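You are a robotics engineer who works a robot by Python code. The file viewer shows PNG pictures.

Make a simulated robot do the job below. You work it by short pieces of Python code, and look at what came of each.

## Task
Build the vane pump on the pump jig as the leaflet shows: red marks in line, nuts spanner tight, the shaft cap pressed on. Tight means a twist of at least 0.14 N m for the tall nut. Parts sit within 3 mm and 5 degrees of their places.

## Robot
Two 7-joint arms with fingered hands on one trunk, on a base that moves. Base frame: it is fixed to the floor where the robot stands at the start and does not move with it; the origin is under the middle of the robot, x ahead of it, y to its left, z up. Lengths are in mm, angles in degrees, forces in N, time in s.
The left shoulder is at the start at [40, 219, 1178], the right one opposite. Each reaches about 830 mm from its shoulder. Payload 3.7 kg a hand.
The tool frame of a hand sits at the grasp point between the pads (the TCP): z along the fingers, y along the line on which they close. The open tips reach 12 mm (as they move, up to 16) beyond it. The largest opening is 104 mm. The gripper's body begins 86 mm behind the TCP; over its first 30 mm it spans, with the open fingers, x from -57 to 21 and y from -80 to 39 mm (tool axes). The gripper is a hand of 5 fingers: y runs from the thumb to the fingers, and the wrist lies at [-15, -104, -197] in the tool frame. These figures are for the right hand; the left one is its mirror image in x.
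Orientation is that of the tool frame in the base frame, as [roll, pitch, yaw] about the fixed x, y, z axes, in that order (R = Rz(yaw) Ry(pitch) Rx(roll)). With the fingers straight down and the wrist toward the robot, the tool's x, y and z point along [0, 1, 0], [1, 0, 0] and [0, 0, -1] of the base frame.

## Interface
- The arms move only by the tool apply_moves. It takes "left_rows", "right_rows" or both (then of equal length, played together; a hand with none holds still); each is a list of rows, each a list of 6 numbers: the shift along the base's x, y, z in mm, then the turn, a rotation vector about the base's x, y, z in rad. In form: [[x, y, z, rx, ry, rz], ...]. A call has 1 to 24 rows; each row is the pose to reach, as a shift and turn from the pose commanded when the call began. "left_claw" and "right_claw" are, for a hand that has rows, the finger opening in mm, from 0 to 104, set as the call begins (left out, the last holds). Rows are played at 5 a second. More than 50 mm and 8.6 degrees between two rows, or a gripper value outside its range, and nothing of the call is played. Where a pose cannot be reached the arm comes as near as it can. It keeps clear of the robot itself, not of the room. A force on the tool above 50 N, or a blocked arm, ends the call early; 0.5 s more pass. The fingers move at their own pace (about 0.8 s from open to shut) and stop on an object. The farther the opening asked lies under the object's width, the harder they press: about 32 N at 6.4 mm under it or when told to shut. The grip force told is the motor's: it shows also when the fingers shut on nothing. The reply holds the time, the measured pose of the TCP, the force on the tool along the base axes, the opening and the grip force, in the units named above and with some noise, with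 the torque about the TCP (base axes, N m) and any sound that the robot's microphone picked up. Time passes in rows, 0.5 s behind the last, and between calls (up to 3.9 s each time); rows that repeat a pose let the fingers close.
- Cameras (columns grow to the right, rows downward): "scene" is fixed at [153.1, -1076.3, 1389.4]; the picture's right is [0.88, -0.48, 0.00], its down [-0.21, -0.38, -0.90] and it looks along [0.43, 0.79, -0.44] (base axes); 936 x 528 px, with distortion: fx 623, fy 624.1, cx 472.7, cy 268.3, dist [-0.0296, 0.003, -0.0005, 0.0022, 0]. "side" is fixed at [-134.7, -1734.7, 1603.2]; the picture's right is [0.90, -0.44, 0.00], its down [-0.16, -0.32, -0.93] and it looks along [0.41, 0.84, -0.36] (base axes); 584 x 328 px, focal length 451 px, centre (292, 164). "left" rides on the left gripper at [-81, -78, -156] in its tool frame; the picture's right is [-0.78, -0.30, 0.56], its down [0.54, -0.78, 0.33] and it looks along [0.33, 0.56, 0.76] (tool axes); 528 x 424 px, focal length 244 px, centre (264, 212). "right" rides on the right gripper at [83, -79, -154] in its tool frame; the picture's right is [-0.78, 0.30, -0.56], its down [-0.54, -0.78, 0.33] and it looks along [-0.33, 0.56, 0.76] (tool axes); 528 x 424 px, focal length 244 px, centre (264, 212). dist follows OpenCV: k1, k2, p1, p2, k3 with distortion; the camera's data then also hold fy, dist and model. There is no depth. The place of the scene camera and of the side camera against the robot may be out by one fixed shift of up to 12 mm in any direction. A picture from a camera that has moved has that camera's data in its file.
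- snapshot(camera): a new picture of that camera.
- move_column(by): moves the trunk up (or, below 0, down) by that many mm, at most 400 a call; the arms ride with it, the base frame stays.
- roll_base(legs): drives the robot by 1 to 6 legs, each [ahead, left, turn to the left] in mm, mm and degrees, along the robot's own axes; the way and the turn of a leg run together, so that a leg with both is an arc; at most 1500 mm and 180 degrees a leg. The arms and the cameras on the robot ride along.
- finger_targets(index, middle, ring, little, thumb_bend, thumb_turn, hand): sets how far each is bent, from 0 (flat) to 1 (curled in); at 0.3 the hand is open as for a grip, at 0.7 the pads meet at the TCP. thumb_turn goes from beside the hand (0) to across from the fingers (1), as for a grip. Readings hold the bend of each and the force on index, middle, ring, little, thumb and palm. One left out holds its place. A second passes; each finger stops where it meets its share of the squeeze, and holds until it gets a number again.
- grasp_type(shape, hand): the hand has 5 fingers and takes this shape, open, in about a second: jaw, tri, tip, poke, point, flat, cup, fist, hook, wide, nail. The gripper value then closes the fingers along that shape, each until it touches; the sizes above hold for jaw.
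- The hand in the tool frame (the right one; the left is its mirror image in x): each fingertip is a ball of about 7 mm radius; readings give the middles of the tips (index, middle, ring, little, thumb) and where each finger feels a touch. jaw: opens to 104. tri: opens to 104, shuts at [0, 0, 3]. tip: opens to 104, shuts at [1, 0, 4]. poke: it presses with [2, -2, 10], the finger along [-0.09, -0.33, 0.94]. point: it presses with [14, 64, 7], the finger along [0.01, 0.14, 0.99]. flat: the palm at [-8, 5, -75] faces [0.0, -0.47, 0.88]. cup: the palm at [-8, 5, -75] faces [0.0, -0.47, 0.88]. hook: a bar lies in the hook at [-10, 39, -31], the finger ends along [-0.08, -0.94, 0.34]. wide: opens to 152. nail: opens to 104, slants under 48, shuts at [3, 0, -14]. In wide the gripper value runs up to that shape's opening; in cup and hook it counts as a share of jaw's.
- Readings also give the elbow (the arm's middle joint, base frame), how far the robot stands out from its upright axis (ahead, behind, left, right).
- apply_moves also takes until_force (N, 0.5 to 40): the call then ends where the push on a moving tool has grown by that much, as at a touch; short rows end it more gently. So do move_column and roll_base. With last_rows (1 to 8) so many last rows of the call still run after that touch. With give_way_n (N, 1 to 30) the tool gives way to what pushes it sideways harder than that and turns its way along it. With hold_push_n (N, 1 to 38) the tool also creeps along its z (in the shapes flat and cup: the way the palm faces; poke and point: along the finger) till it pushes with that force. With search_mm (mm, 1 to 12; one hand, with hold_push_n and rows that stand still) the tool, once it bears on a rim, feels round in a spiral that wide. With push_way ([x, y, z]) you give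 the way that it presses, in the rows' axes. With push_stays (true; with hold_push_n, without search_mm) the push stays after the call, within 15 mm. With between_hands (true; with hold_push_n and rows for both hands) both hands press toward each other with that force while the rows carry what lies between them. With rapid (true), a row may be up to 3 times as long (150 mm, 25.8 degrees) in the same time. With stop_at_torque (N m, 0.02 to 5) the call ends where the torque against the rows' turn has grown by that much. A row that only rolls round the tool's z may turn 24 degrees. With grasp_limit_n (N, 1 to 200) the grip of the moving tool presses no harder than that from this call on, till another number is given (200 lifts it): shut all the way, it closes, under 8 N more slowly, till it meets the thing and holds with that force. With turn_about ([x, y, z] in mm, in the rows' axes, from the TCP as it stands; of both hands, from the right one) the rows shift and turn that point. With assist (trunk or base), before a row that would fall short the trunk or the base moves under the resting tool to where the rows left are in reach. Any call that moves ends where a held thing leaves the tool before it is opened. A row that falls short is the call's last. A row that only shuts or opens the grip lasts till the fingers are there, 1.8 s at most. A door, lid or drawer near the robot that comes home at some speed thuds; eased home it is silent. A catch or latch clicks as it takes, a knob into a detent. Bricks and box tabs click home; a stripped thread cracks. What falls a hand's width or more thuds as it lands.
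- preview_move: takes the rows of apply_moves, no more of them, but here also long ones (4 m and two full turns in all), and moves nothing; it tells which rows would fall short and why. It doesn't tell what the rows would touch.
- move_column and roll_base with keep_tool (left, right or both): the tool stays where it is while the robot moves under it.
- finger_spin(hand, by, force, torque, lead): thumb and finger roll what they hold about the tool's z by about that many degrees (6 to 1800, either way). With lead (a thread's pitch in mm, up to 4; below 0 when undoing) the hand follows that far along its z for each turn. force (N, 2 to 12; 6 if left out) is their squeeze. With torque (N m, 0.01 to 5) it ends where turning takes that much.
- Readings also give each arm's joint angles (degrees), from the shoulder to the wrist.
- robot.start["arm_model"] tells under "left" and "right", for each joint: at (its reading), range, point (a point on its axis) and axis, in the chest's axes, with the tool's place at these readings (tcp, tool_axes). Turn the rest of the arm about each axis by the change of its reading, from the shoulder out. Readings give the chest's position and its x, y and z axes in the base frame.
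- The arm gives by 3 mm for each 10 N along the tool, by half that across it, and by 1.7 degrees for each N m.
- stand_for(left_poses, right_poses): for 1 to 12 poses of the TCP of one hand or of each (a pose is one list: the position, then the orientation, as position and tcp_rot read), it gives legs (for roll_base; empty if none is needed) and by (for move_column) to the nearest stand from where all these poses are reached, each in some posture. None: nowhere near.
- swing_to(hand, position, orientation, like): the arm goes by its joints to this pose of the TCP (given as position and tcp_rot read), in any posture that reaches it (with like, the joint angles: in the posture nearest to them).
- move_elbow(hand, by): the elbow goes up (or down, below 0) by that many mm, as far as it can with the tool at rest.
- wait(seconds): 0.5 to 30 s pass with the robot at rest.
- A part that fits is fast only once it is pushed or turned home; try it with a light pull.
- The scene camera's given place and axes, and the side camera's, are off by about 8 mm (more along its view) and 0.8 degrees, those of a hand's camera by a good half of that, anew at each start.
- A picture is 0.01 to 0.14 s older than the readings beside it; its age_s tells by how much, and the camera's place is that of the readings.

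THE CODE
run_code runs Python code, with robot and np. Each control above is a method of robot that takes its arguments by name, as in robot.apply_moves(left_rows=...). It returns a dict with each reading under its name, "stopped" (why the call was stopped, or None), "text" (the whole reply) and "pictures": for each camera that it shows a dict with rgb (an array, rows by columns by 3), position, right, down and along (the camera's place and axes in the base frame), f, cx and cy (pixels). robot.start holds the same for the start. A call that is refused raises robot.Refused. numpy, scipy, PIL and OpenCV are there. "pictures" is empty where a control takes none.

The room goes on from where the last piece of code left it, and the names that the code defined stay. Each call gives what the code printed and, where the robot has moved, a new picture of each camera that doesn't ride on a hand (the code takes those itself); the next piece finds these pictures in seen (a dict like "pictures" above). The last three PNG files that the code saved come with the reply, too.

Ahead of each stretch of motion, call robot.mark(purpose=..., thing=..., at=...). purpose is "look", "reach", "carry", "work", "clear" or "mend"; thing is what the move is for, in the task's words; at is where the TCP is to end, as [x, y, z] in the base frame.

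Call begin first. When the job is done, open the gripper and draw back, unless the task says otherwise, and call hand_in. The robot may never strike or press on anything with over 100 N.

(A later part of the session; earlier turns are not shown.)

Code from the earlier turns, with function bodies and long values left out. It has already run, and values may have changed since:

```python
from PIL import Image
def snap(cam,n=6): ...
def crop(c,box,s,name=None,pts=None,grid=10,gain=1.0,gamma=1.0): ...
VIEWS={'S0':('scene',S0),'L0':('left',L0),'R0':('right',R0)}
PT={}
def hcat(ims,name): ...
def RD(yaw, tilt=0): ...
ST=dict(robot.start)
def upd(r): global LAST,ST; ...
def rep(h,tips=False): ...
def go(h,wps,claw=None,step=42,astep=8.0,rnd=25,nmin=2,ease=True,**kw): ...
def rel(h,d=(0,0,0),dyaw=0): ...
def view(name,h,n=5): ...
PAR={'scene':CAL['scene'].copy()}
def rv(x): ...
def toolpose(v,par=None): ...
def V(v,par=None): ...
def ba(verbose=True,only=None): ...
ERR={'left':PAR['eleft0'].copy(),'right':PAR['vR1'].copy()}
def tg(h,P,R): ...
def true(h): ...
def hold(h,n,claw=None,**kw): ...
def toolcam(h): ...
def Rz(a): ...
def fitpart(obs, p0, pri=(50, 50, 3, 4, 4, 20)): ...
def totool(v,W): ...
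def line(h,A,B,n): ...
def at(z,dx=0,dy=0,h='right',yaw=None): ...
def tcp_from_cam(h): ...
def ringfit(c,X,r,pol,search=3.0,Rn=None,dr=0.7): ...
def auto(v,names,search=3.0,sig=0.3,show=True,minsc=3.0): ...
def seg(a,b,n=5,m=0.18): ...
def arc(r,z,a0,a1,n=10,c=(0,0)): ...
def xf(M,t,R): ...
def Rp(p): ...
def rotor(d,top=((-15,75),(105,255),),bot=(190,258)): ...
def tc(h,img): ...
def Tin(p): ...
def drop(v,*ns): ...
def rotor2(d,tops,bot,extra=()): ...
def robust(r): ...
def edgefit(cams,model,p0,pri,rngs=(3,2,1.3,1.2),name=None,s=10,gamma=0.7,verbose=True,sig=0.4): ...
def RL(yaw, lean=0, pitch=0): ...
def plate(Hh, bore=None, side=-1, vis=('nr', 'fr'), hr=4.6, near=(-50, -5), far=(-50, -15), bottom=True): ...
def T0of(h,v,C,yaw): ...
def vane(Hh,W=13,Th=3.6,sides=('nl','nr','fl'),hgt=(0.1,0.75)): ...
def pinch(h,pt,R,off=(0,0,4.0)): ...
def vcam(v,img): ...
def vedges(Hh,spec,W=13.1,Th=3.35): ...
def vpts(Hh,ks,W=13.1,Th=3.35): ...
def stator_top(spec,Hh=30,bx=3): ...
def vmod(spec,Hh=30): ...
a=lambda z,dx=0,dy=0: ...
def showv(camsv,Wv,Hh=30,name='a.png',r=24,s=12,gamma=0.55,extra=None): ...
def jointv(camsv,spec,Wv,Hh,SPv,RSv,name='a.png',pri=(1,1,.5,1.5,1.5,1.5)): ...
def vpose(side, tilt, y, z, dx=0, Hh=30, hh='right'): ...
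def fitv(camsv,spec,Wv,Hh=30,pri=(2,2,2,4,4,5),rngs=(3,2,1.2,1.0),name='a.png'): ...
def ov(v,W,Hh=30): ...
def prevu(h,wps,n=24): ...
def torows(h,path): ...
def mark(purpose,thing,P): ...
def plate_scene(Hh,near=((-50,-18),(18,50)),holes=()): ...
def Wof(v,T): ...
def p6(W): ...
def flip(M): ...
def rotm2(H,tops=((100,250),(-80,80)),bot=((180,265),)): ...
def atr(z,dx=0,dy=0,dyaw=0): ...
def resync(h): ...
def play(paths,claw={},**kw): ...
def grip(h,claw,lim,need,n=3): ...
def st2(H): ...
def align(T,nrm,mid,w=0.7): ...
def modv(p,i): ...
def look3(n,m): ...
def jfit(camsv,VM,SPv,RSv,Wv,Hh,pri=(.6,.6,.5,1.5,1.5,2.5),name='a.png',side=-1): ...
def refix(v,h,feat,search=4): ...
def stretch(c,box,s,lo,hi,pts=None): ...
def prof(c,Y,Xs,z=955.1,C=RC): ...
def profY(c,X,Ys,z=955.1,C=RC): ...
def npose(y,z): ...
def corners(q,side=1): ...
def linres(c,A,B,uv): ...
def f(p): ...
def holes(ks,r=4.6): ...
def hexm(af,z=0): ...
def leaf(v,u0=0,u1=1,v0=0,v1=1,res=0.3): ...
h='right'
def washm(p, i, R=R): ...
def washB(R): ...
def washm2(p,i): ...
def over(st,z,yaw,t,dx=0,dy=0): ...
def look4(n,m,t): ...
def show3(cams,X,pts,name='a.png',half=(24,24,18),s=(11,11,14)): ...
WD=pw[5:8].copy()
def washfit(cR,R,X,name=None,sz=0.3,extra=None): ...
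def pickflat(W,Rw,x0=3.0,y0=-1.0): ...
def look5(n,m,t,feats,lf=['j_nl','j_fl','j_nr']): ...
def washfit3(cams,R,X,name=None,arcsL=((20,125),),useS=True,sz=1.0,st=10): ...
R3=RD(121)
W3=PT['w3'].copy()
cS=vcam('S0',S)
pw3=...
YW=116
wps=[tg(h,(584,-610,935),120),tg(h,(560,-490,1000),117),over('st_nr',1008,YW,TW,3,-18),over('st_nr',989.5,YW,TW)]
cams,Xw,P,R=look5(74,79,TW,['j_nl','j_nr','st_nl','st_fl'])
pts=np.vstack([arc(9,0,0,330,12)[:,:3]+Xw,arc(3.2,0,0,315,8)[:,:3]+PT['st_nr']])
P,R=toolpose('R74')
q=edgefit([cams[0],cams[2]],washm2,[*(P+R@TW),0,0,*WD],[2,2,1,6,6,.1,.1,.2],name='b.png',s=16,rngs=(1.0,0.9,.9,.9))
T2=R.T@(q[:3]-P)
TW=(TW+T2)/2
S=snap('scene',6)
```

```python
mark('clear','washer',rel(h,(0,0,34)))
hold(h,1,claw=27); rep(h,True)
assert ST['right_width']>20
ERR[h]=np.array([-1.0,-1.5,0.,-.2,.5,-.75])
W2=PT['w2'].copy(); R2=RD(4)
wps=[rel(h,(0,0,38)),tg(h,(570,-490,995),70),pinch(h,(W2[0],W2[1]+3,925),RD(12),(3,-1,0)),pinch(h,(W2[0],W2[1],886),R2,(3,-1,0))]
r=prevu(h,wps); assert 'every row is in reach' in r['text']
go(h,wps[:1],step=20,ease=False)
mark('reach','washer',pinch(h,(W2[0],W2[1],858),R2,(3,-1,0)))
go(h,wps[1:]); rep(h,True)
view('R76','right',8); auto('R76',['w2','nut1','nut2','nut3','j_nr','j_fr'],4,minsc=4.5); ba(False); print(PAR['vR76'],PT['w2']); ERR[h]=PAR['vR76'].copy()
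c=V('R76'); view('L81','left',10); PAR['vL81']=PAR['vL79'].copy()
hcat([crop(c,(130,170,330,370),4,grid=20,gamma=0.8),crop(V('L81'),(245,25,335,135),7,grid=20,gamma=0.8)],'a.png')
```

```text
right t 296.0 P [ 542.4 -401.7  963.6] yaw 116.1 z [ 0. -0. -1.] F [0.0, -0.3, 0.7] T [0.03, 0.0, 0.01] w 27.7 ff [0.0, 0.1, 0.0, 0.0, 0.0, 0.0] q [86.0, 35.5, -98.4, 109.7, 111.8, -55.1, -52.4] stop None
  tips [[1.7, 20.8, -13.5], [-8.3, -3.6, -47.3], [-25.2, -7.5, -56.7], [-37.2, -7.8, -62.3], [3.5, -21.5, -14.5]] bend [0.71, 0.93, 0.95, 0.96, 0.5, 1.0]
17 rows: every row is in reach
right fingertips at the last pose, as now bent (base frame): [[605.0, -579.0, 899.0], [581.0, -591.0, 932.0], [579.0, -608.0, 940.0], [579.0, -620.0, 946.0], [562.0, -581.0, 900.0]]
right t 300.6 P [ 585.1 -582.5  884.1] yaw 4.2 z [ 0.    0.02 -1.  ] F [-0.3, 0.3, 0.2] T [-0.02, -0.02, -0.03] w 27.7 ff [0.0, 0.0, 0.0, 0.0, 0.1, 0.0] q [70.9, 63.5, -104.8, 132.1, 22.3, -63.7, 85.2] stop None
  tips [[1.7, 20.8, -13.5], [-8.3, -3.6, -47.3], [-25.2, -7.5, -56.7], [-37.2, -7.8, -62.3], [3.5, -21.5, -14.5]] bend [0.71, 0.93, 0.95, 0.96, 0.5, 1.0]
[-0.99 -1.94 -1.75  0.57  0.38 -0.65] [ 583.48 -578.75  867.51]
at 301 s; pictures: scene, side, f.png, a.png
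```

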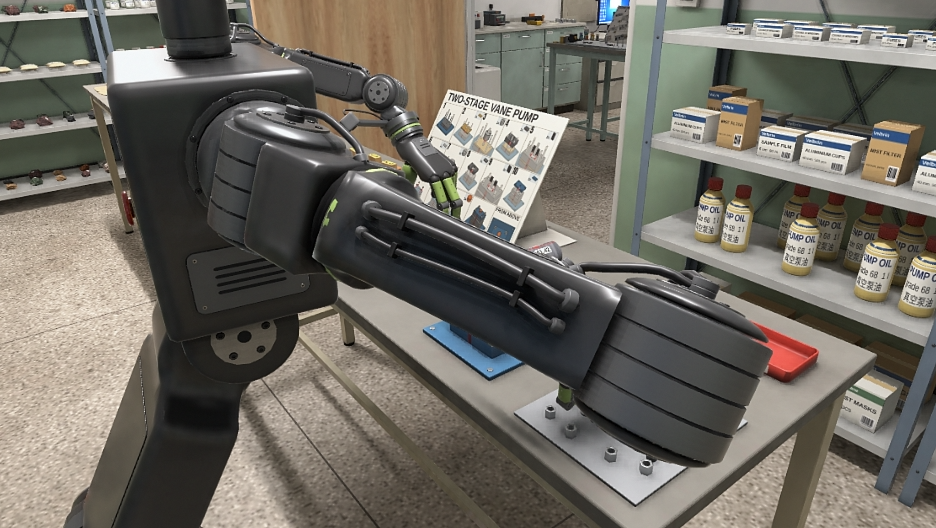

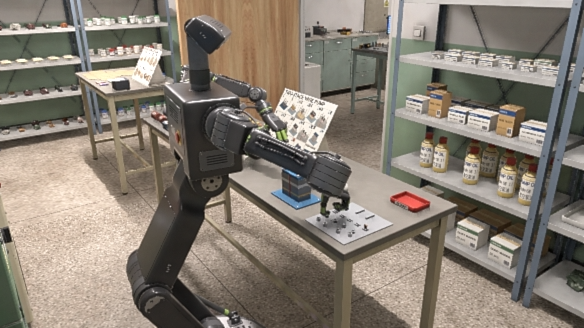

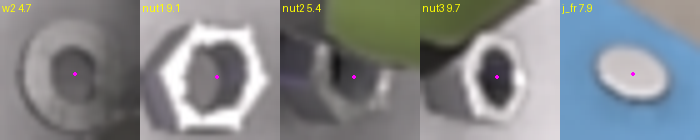

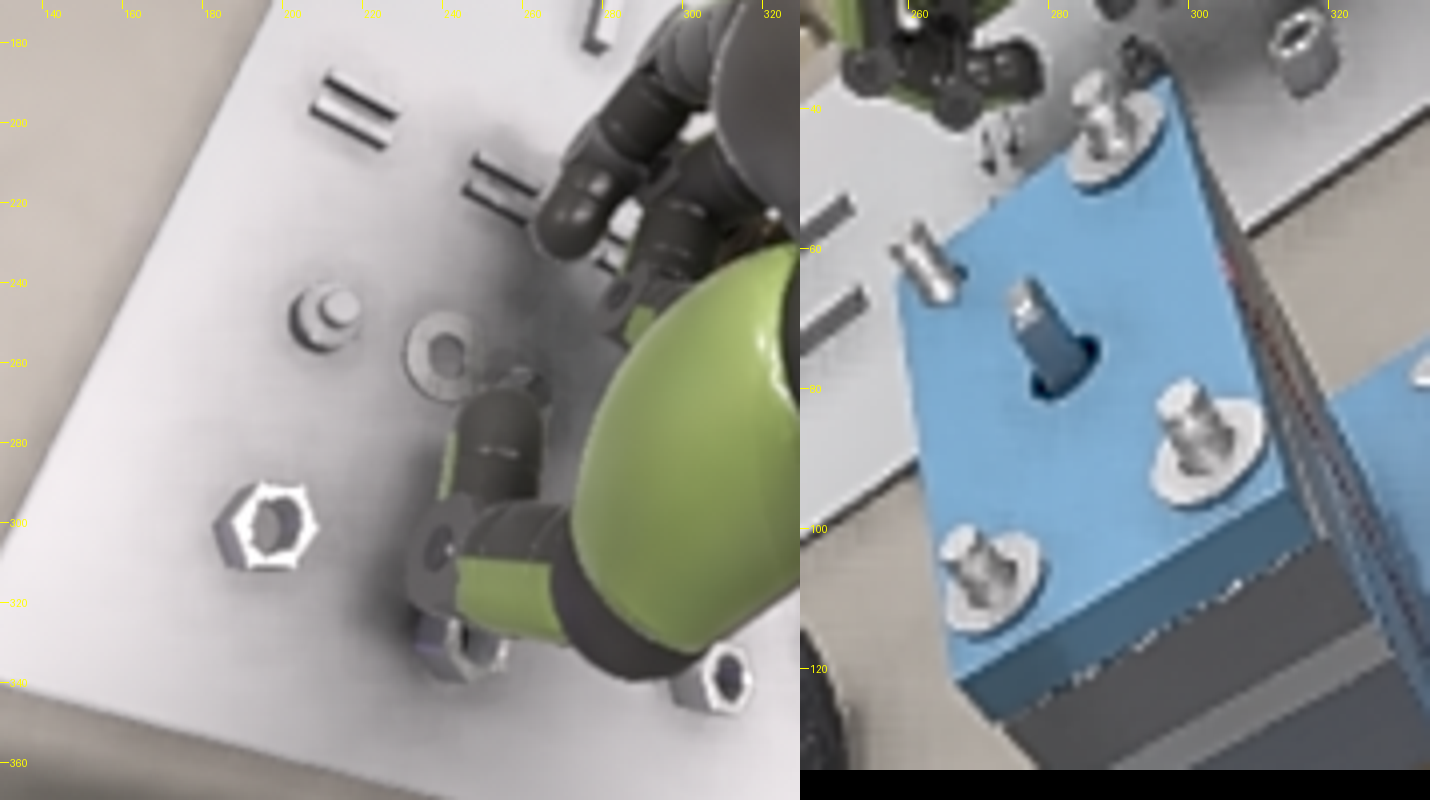

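```python
drop('R76','nut2'); ba(False); ERR[h]=PAR['vR76'].copy(); print(ERR[h], ST['right_elbow'])
ok=pickflat(PT['w2'],R2)
if ok:
    mark('carry','washer',(PT['st_fr'][0],PT['st_fr'][1],962))
    go(h,[rel(h,(0,0,32))],step=8,ease=False); rep(h,True)
view('R77','right',10); view('L82','left',8); PAR['vL82']=PAR['vL79'].copy()
hcat([crop(VIEWS['L82'][1],(250,10,330,80),8,grid=20,gamma=0.7),crop(VIEWS['R77'][1],(220,210,300,300),8,grid=20,gamma=0.7)],'a.png')
```

```text
[-1.17 -1.96 -1.71  0.59  0.38 -0.68] [388.3, -868.8, 1174.4]
2 rows: every row is in reach
right fingertips at the last pose, as now bent (base frame): [[606.0, -578.0, 872.0], [581.0, -590.0, 905.0], [579.0, -607.0, 914.0], [579.0, -619.0, 920.0], [563.0, -580.0, 872.0]]
right t 302.1 P [ 584.6 -582.7  859.7] yaw 4.0 z [ 0. -0. -1.] F [0.6, 0.5, 0.4] T [-0.02, 0.0, 0.01] w 27.7 ff [0.1, 0.0, 0.0, 0.0, 0.0, 0.1] q [69.5, 61.1, -107.5, 129.3, 18.6, -63.5, 87.7] stop None
right t 302.8 P [ 585.5 -581.6  859.5] yaw 3.9 z [ 0.01  0.   -1.  ] F [-0.8, -0.1, 2.3] T [0.01, -0.12, 0.02] w 27.8 ff [3.0, 0.1, 0.0, 0.0, 0.1, 0.0] q [69.2, 61.1, -107.4, 129.2, 17.9, -63.4, 88.0] stop None
right t 305.5 P [ 584.6 -582.3  858.3] yaw 3.9 z [ 0. -0. -1.] F [1.3, -0.2, 2.7] T [0.04, 0.0, 0.01] w 12.0 ff [6.6, 0.0, 0.0, 0.0, 6.2, 0.1] q [69.1, 61.0, -107.3, 129.1, 18.2, -63.4, 87.8] stop None
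  tips [[2.6, 12.9, -14.0], [-7.4, -2.6, -56.6], [-25.0, -5.9, -64.5], [-37.8, -6.1, -68.9], [3.5, -15.0, -14.9]] bend [0.74, 1.0, 1.0, 1.0, 0.5, 1.0]
right t 306.7 P [ 583.3 -582.1  889.8] yaw 3.9 z [ 0. -0. -1.] F [0.2, -0.4, 0.2] T [0.03, 0.03, -0.01] w 11.7 ff [5.3, 0.0, 0.0, 0.0, 5.3, 0.0] q [72.5, 62.8, -105.1, 132.8, 23.6, -65.9, 85.0] stop None
  tips [[3.0, 12.2, -12.4], [-7.4, -2.6, -56.6], [-25.0, -5.9, -64.5], [-37.8, -6.1, -68.9], [1.9, -15.2, -14.7]] bend [0.74, 1.0, 1.0, 1.0, 0.5, 1.0]
at 307 s; pictures: scene, side, a.png
```

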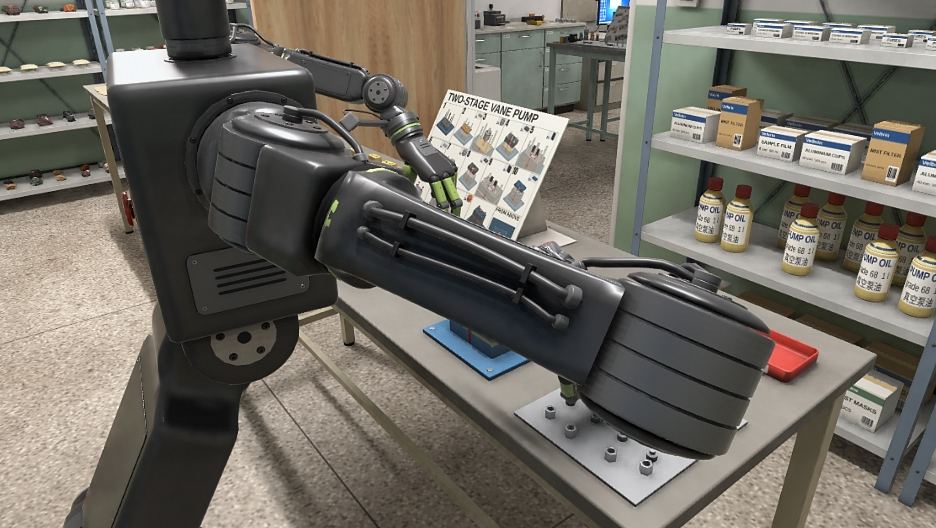

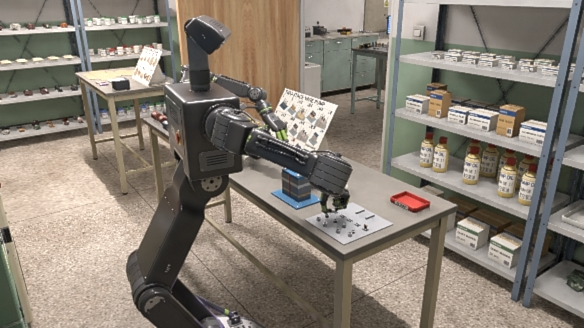

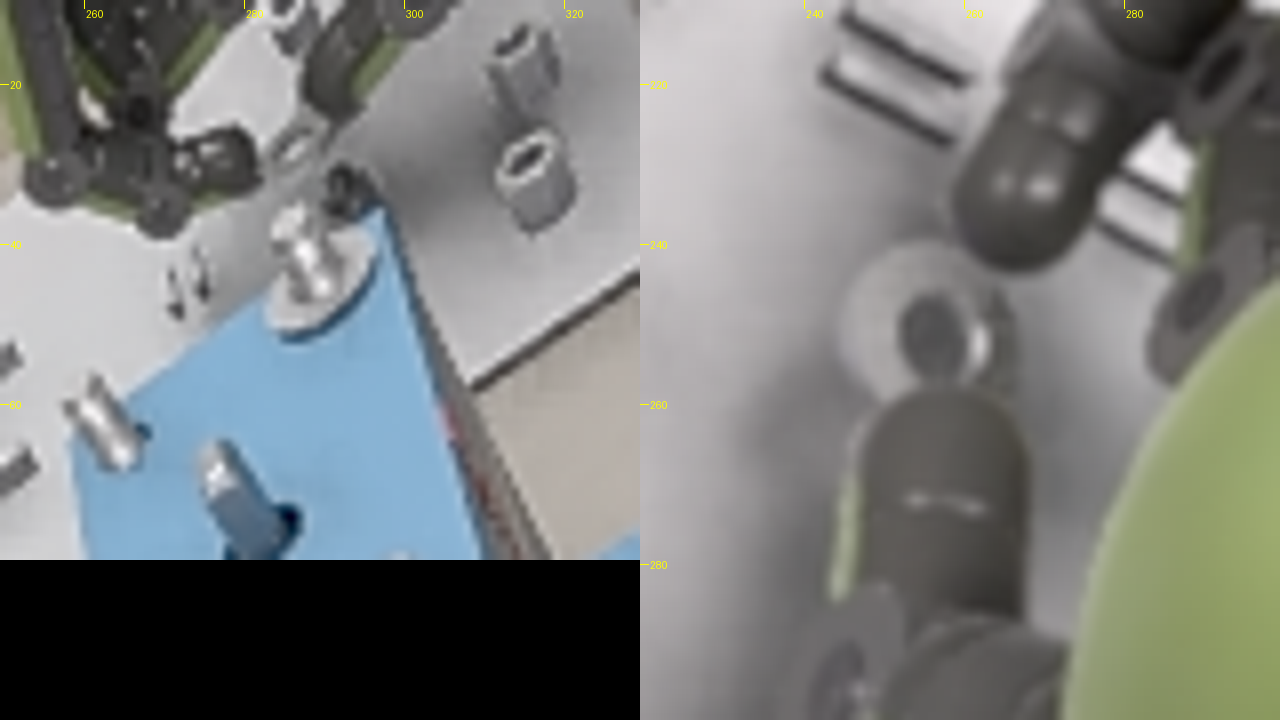

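```python
TW=np.array([3.8,-1.5,-9.2]); ERR[h]=np.array([-0.6,-1.9,-1.4,0,.6,-.75]); YW=56
mark('carry','washer',over('st_fr',970.5,YW,TW))
wps=[tg(h,(584,-560,945),14),tg(h,(584,-485,1003),36),over('st_fr',1008,YW-2,TW,0,-16),over('st_fr',990,YW,TW)]
r=prevu(h,wps); assert 'every row is in reach' in r['text']
go(h,wps,step=36); rep(h,True)
cams,Xw,P,R=look5(78,83,TW,['j_nl','j_fl','j_nr','j_fr','st_nl','st_fl','st_nr'],['j_nl','j_fl','j_nr','st_nl','st_fl']); print(Xw,PT['st_fr'])
pts=np.vstack([arc(9,0,0,330,12)[:,:3]+Xw,arc(3.2,0,0,315,8)[:,:3]+PT['st_fr']])
show3(cams,Xw,pts)
```

```text
9 rows: every row is in reach
right fingertips at the last pose, as now bent (base frame): [[587.0, -386.0, 993.0], [588.0, -405.0, 1037.0], [600.0, -417.0, 1044.0], [610.0, -424.0, 1049.0], [573.0, -409.0, 995.0]]
right t 308.9 P [ 583.4 -397.   979.4] yaw 56.1 z [-0. -0. -1.] F [-0.2, 0.1, -0.2] T [0.0, 0.01, 0.01] w 11.6 ff [5.1, 0.0, 0.0, 0.0, 5.2, 0.0] q [90.0, 39.2, -100.9, 124.8, 60.7, -50.4, 40.1] stop None
  tips [[3.0, 12.2, -12.4], [-7.4, -2.6, -56.6], [-25.0, -5.9, -64.5], [-37.8, -6.1, -68.9], [1.9, -15.2, -14.7]] bend [0.74, 1.0, 1.0, 1.0, 0.5, 1.0]
[-1.   -0.95 -2.4  -0.12  0.69 -0.61] [-1.89  0.72  2.33 -0.11  0.19  0.15]
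[ 579.01 -396.16  989.01] [ 579.39 -397.12  980.87]
at 309 s; pictures: scene, side, f.png, a.png
```

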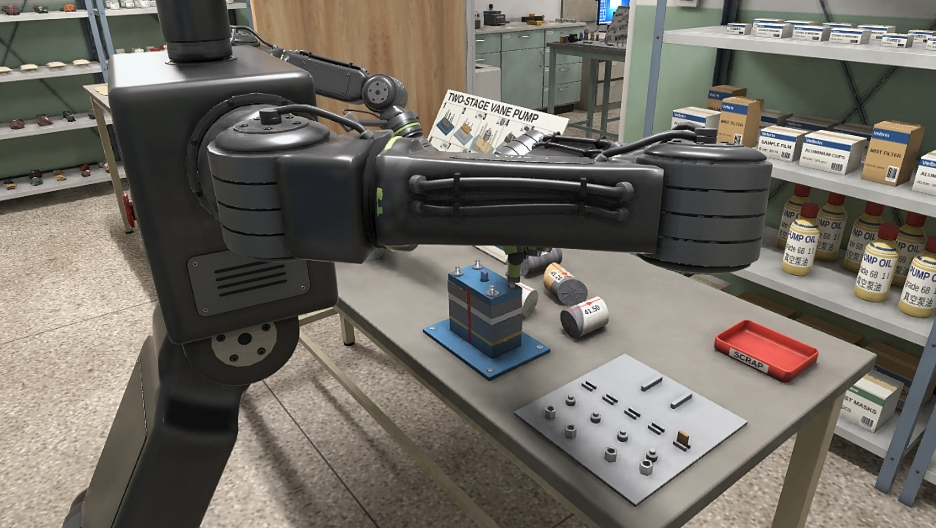

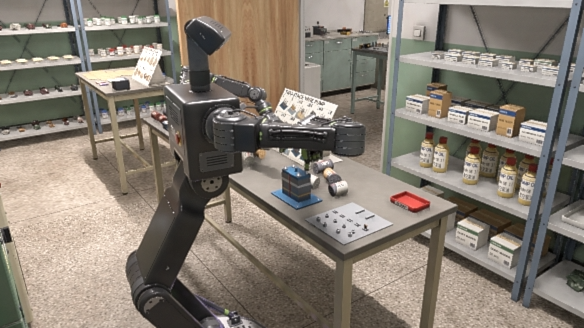

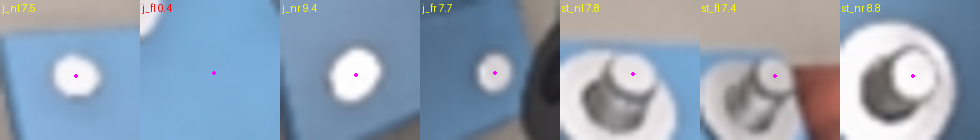

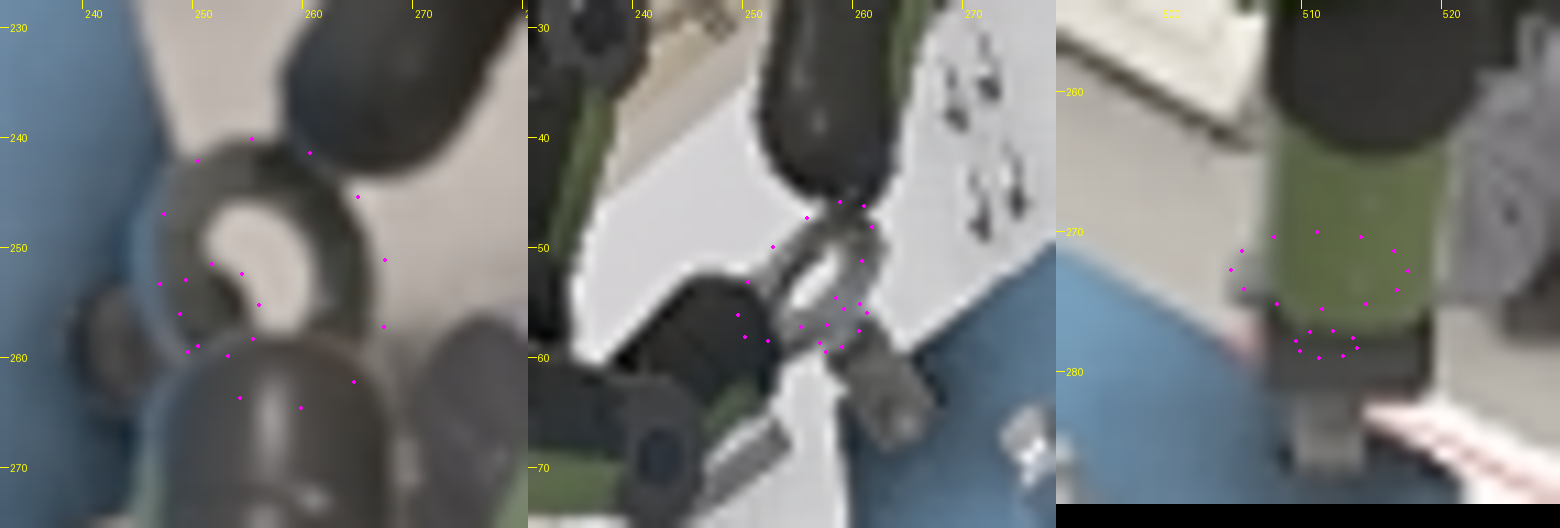

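```python
def washm4(p,i):
    B=rv([p[3],p[4],0])@washB(R); ro,ri,t=WD
    if i==0: M=np.vstack([arc(ro,0,-80,40,9),arc(ro,0,150,235,7),arc(ri,0,150,290,8),arc(ro,-t,-15,45,4)])
    else: M=np.vstack([arc(ro,0,150,215,6),arc(ro,-t,-20,50,5),arc(ri,0,-40,30,4),arc(ri,-t,150,215,4)])
    return xf(M,p[:3],B)
q=edgefit(cams[:2],washm4,[*(Xw+[-.3,0,-.3]),0,0],[2,2,1.5,10,10],name='b.png',s=18,rngs=(1.3,1.0,.9,.9)); T2=R.T@(q[:3]-P); print(TW,T2)
```

```text
edgefit [ 579.05 -395.87  988.36   -0.77    4.73] 
   sd [0.2  0.14 0.25 1.79 1.14] rms px 0.22
[ 3.8 -1.5 -9.2] [ 3.93 -1.24 -8.55]
at 309 s; pictures: b.png
```

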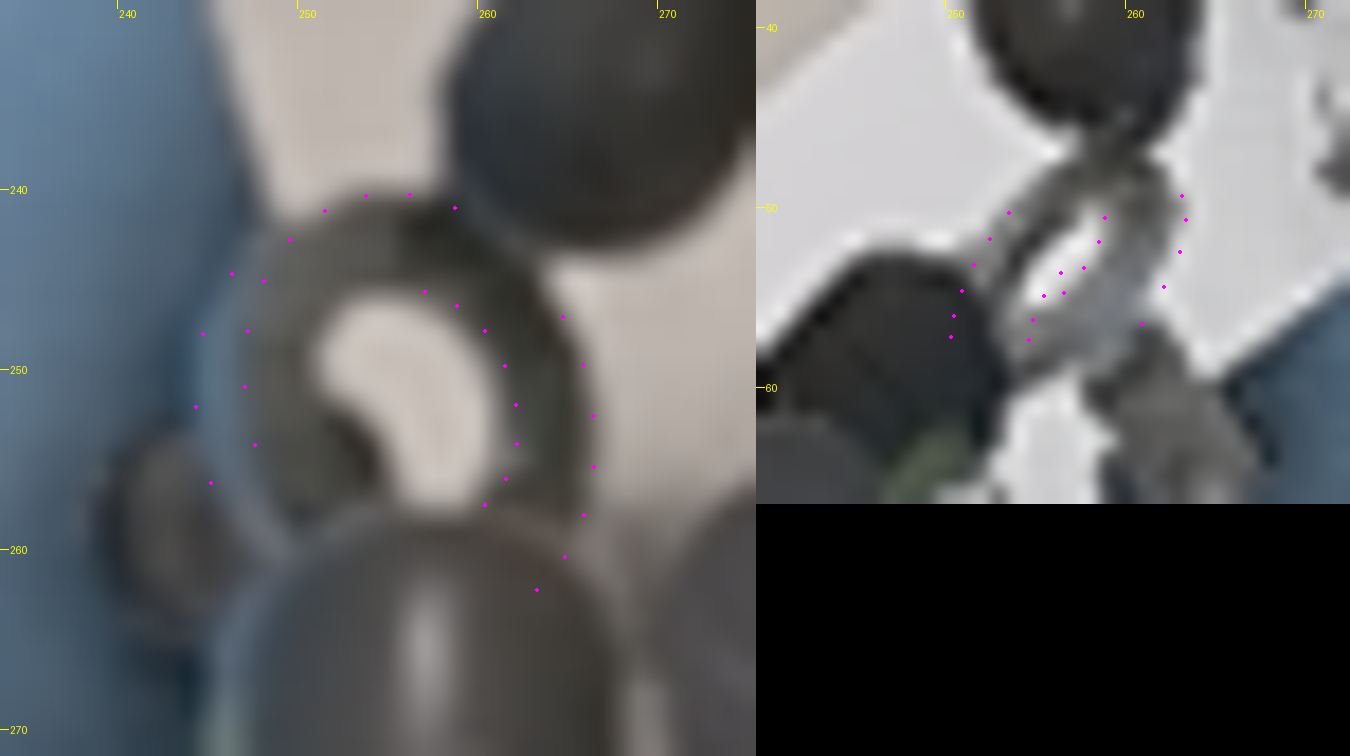

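```python
TW=T2.copy()
go(h,[over('st_fr',986,YW,TW),over('st_fr',971.6,YW,TW)],step=5,rnd=0,until_force=2); rep(h,True); print(true(h)[0]+true(h)[1]@TW)
view('R79','right',6); view('L84','left',6); S=snap('scene',6)
PAR['vR79']=ERR[h].copy(); PAR['vL84']=PAR['vL83'].copy()
show3([V('R79'),V('L84'),vcam('S0',S)],PT['st_fr']-[0,0,8],None)
```

```text
ENDED EARLY stopped in row 5 (right hand): the force on the tool changed by as much as was asked; the commanded pose now lies on the row's line, as far along as the tool got
right t 310.7 P [ 581.9 -398.4  962.2] yaw 56.0 z [-0. -0. -1.] F [2.2, 1.7, -0.6] T [-0.03, 0.01, -0.02] w 11.6 ff [6.4, 0.1, 0.0, 0.0, 4.5, 0.0] q [87.6, 39.4, -101.7, 124.4, 57.4, -49.5, 40.6] stop stopped in row 5 (right hand): the force on the tool changed by as much as was asked; the commanded pose now lies on the row's line, as far along as the tool got
  tips [[2.9, 12.9, -13.8], [-7.4, -2.6, -56.6], [-25.0, -5.9, -64.5], [-37.8, -6.1, -68.9], [1.9, -15.2, -14.7]] bend [0.74, 1.0, 1.0, 1.0, 0.5, 1.0]
[ 579.39 -397.12  971.6 ]
at 311 s; pictures: scene, side, a.png
```

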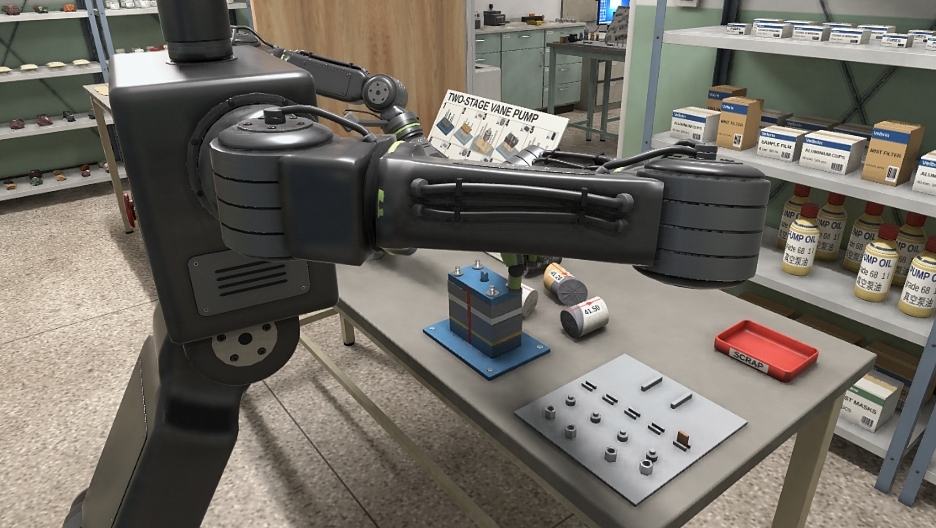

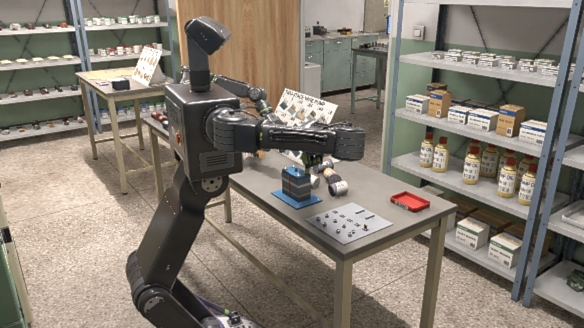

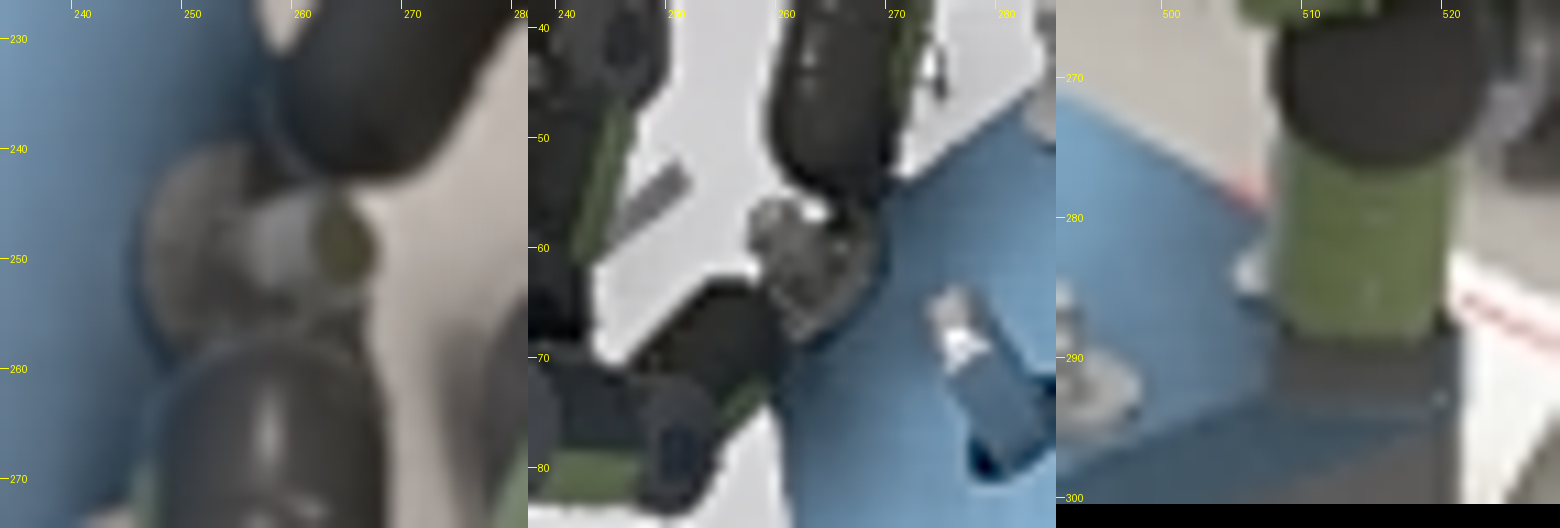

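```python
mark('clear','washer',rel(h,(0,-10,50)))
hold(h,1,claw=27); rep(h,True)
assert ST['right_width']>20
go(h,[rel(h,(0,0,25)),rel(h,(-6,-40,52),10)],step=25); rep(h)
NUT={}
cs=[V(v) for v in ['R60','R66','R71']]
for n,y0,vs in [('nut1',29,['R60','R76','R59']),('nut2',35,['R60','R71','R59']),('nut3',12,['R66','R71','R59']),('nut4',None,['R66','R71','R67'])]:
    cs=[V(v) for v in vs]; best=None
    for yy in ([y0] if y0 is not None else [0,15,30,45]):
        m=lambda p,i: xf(hexm(p[4]),p[:3],Rz(p[3]))
        q=edgefit(cs,m,[*PT[n],yy,13],[1,1,.5,20,.3],name='n_%s_%d.png'%(n,yy),s=9,rngs=(1.5,1.2,1,1))
        NUT.setdefault(n,[]).append(q)
ims=[Image.open('n_%s.png'%k) for k in ['nut1_29','nut2_35','nut3_12','nut4_0','nut4_30']]
o=Image.new('RGB',(max(i.width for i in ims),sum(i.height for i in ims)));y=0
for i in ims:o.paste(i,(0,y));y+=i.height
o.save('a.png')
view('L85','left',10); PAR['vL85']=PAR['vL83'].copy(); crop(V('L85'),(245,25,335,135),7,'b.png',grid=20,gamma=0.8)
o.save('c.png')
```

```text
right t 312.0 P [ 584.3 -399.4  962.2] yaw 56.0 z [-0.  0. -1.] F [0.1, 0.2, 0.9] T [-0.02, -0.01, -0.01] w 26.9 ff [0.0, 0.0, 0.1, 0.1, 0.0, 0.0] q [87.6, 39.3, -101.7, 124.2, 57.5, -49.4, 40.4] stop None
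  tips [[1.5, 20.7, -13.4], [-8.0, -3.4, -47.2], [-24.7, -7.3, -56.3], [-36.7, -7.8, -63.1], [1.5, -20.8, -14.4]] bend [0.71, 0.93, 0.96, 0.97, 0.5, 1.0]
right t 313.5 P [ 578.8 -438.  1015.5] yaw 66.1 z [ 0.  0. -1.] F [-0.1, 0.7, -0.1] T [-0.01, 0.0, 0.05] w 26.9 ff [0.0, 0.0, 0.0, 0.0, 0.1, 0.0] q [95.2, 48.8, -99.6, 126.0, 80.1, -46.8, 15.0] stop None
edgefit [ 537.74 -561.03  876.57   22.37   12.59] 
   sd [0.06 0.06 0.16 1.49 0.08] rms px 0.19
edgefit [ 538.22 -603.32  876.91   39.65   12.57] 
   sd [0.06 0.08 0.21 1.59 0.08] rms px 0.20
edgefit [ 554.91 -659.    876.85   11.36   12.53] 
   sd [0.05 0.06 0.14 1.42 0.07] rms px 0.17
edgefit [ 576.15 -694.96  876.97  -14.05   12.66] 
   sd [0.08 0.16 0.42 1.66 0.11] rms px 0.33
edgefit [ 576.2  -694.89  876.87   32.6    12.47] 
   sd [0.08 0.14 0.4  1.5  0.08] rms px 0.23
edgefit [ 576.2  -694.9   876.87   32.57   12.45] 
   sd [0.08 0.14 0.4  1.5  0.08] rms px 0.23
edgefit [ 576.21 -694.89  876.86   32.72   12.47] 
   sd [0.08 0.14 0.4  1.5  0.08] rms px 0.23
at 314 s; pictures: scene, side, a.png, b.png, c.png
```

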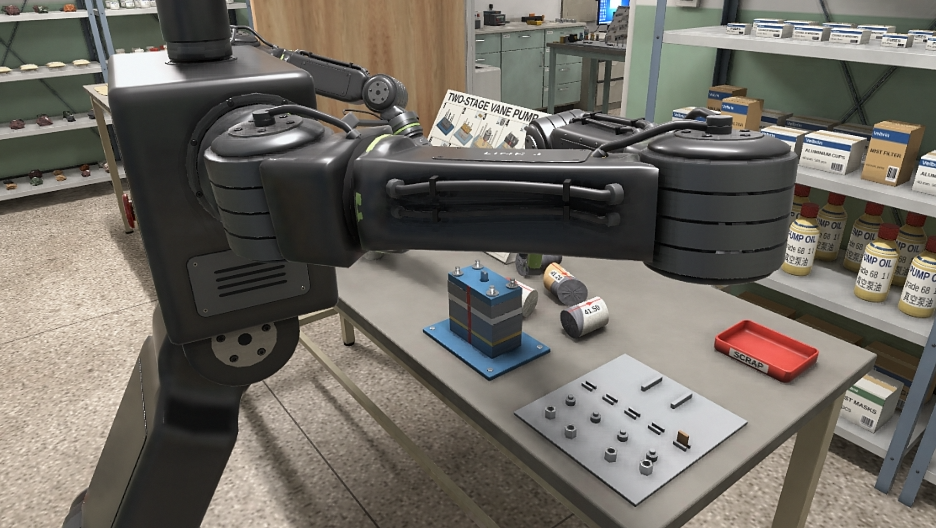

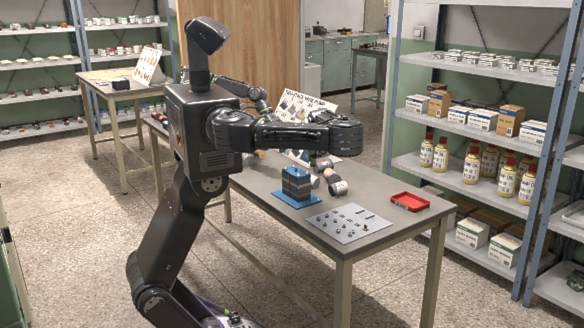

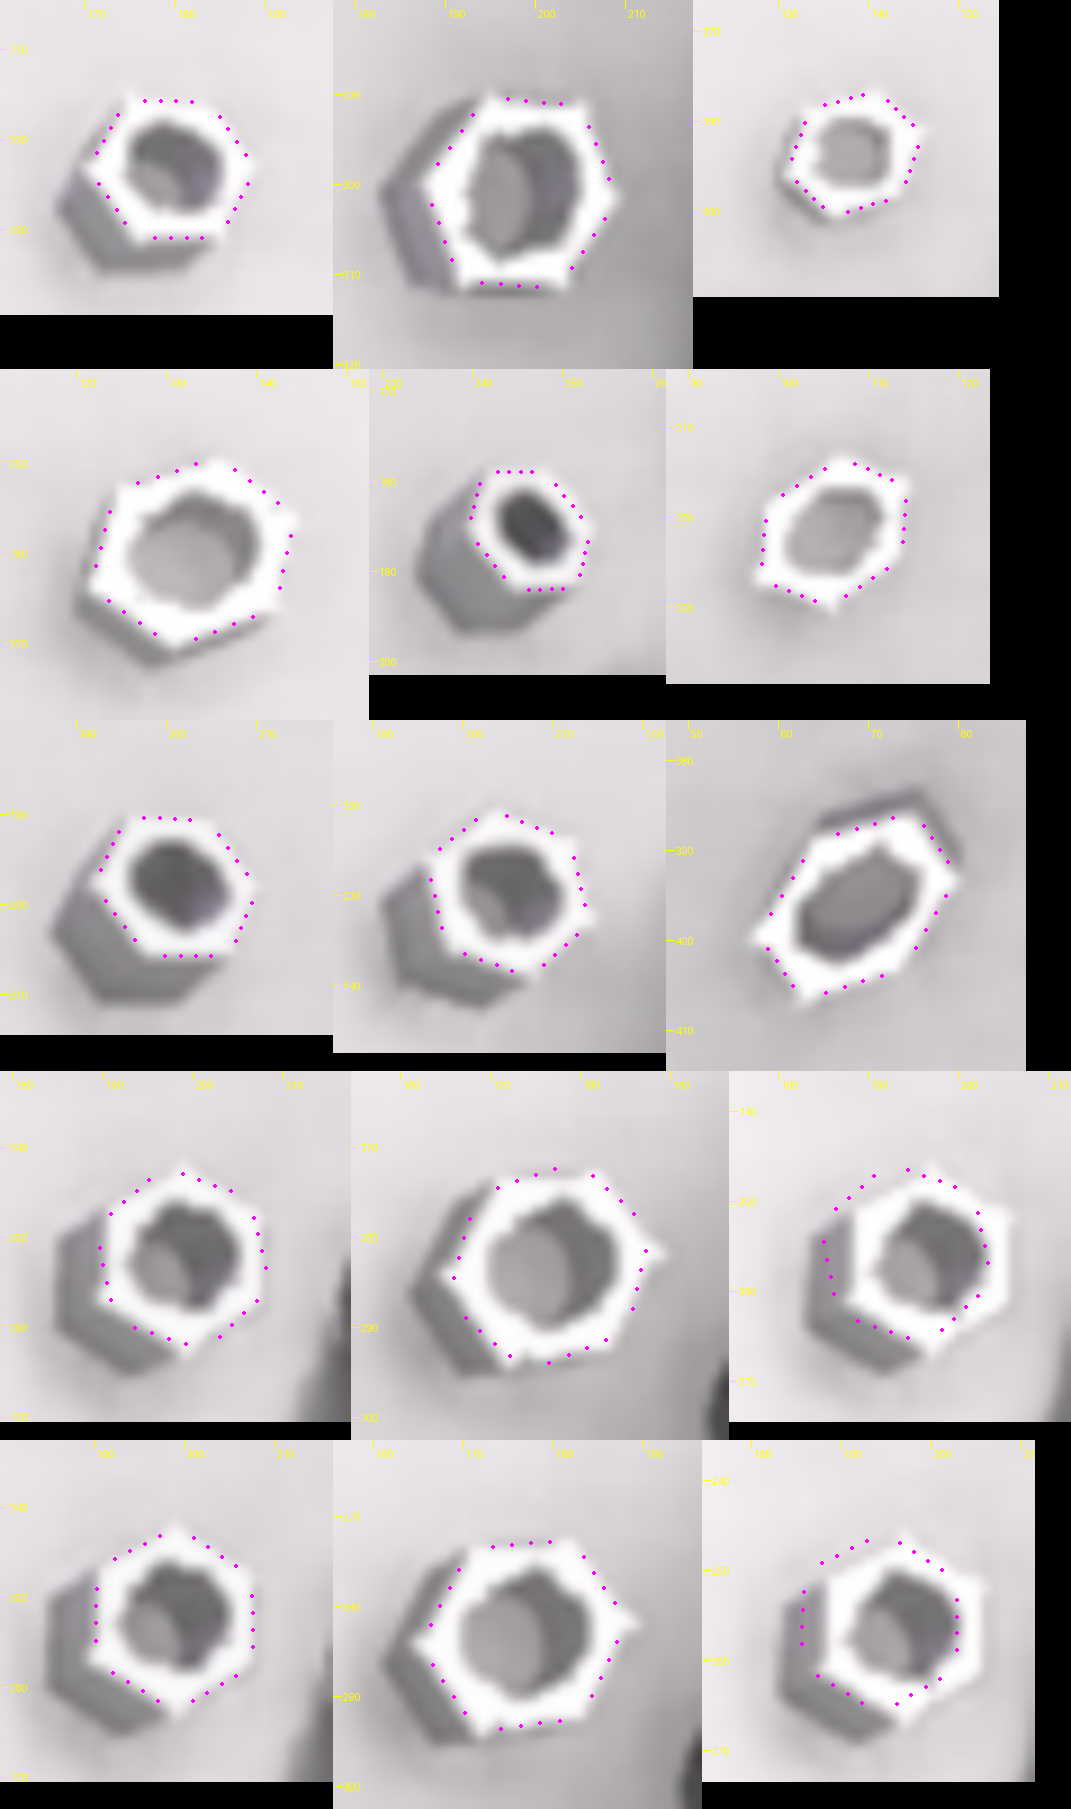

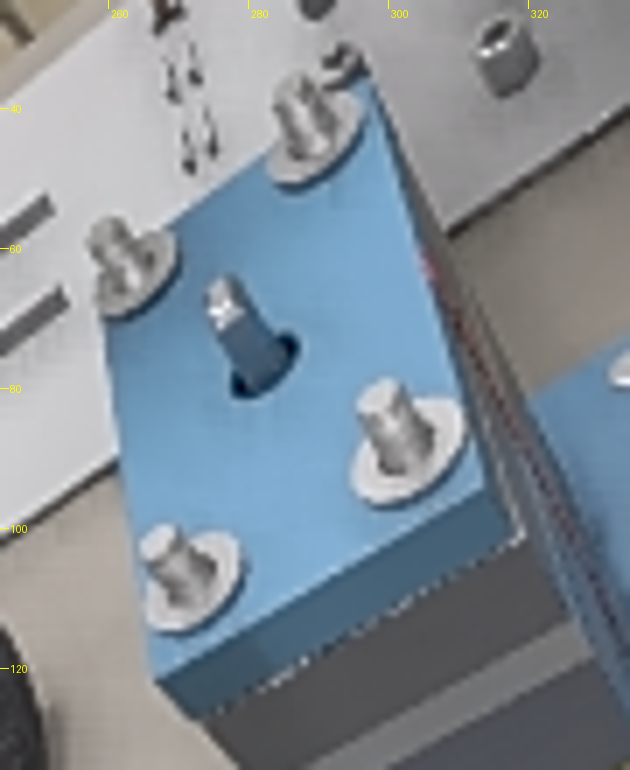

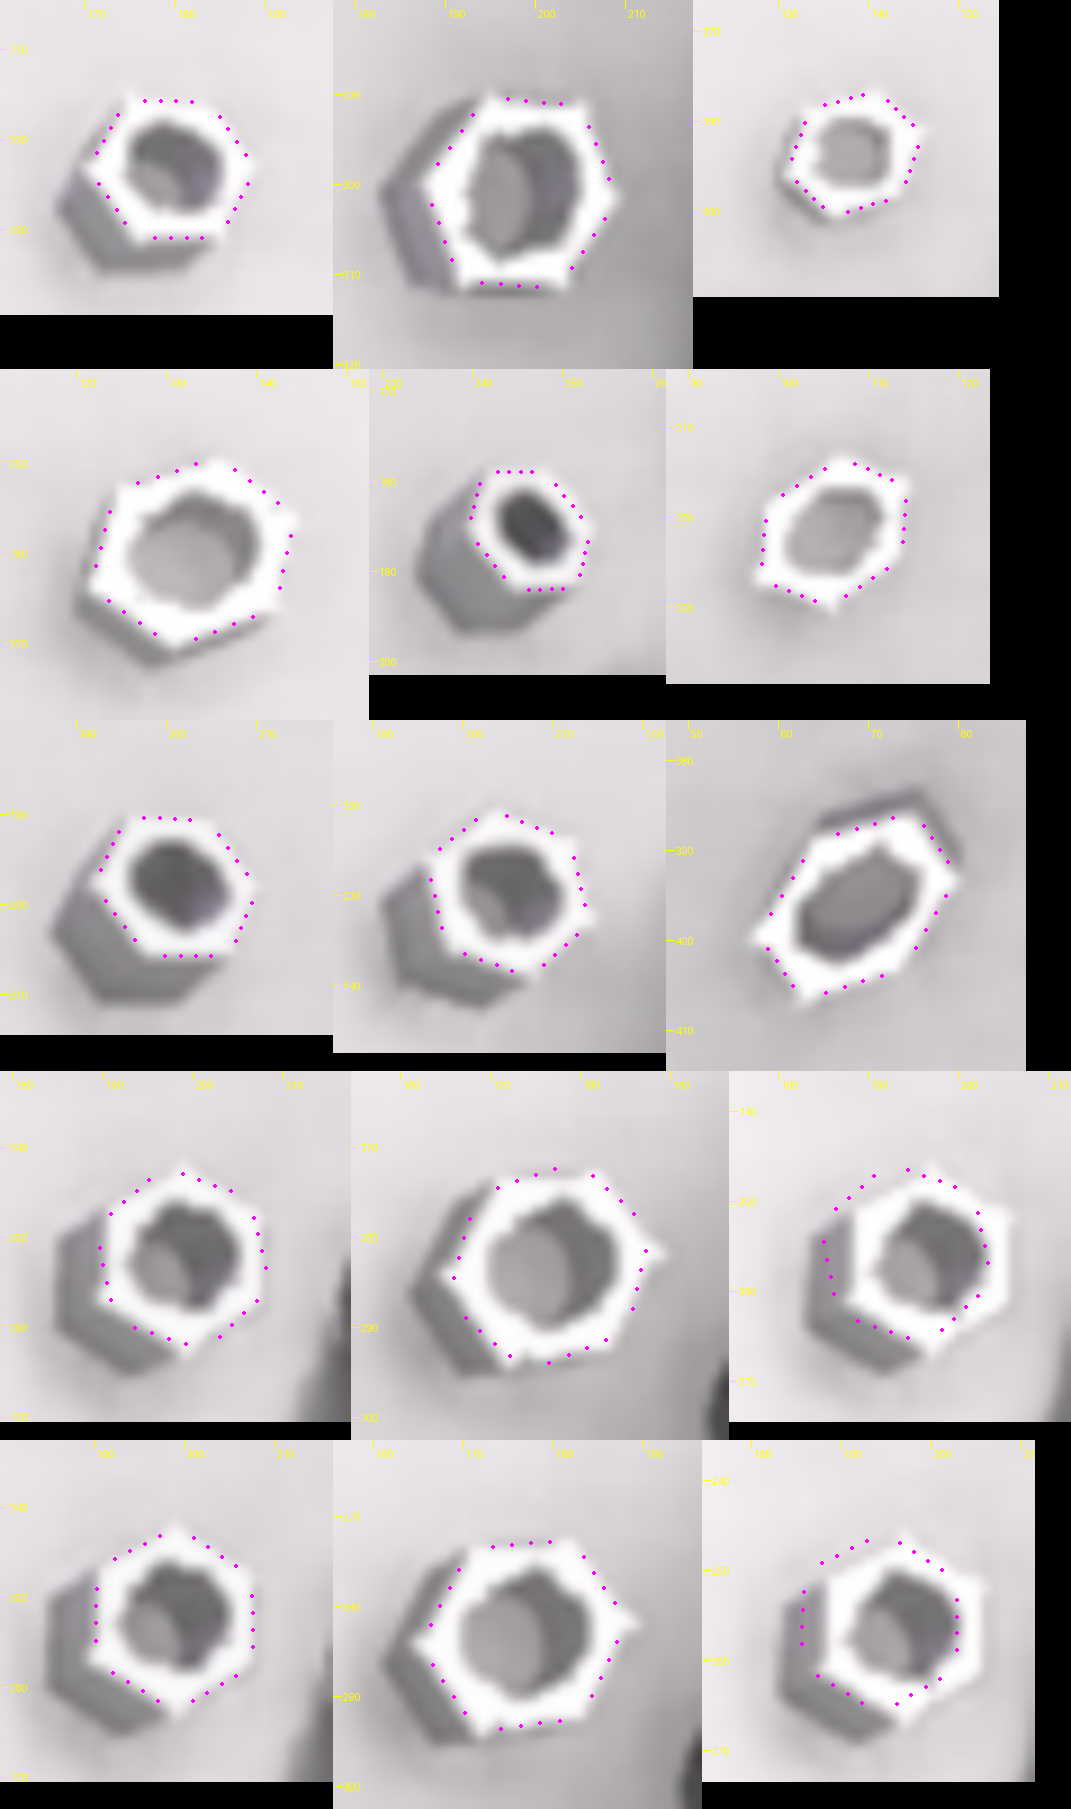

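```python
NUT={k:v[-1] for k,v in NUT.items()}
ERR[h]=np.array([-1.2,-1.6,-0.5,-.1,.5,-.75])
N=NUT['nut1']; YN=N[3]+60; RN=RD(YN)
mark('reach','nut',pinch(h,(N[0],N[1],877.5),RN,(0.6,0,0)))
upd(robot.grasp_type(shape='tip',hand='right'))
wps=[tg(h,(552,-530,985),78),pinch(h,(N[0],N[1],935),RN,(0.6,0,0)),pinch(h,(N[0],N[1],900),RN,(0.6,0,0))]
go(h,wps,claw=25,grasp_limit_n=10,step=36); rep(h,True)
view('R80','right',8); auto('R80',['nut1','nut2','nut3','j_nr','j_nl'],4,minsc=4.5); ba(False); print(PAR['vR80']); ERR[h]=PAR['vR80'].copy()
c=V('R80'); S=snap('scene',8); cS=vcam('S0',S)
hcat([crop(c,(130,170,330,370),4,grid=20,gamma=0.8),crop(cS,(500,340,620,450),7,grid=20,gamma=0.8)],'a.png')
```

```text
right t 317.0 P [ 539.  -562.1  898.8] yaw 82.3 z [-0.   -0.01 -1.  ] F [-0.4, -0.8, -1.0] T [0.01, 0.0, -0.01] w 25.8 ff [0.0, 0.0, 0.0, 0.1, 0.0, 0.0] q [79.9, 68.3, -105.9, 120.9, 97.6, -39.4, -41.1] stop None
  tips [[0.8, 20.1, 4.3], [-8.2, -4.2, -47.1], [-24.3, -7.9, -55.7], [-36.3, -7.3, -61.8], [0.6, -20.2, 3.3]] bend [0.6, 0.93, 0.95, 0.96, 0.61, 1.0]
[-0.39 -2.01 -1.57 -0.47  0.65 -0.87]
at 317 s; pictures: scene, side, f.png, a.png
```

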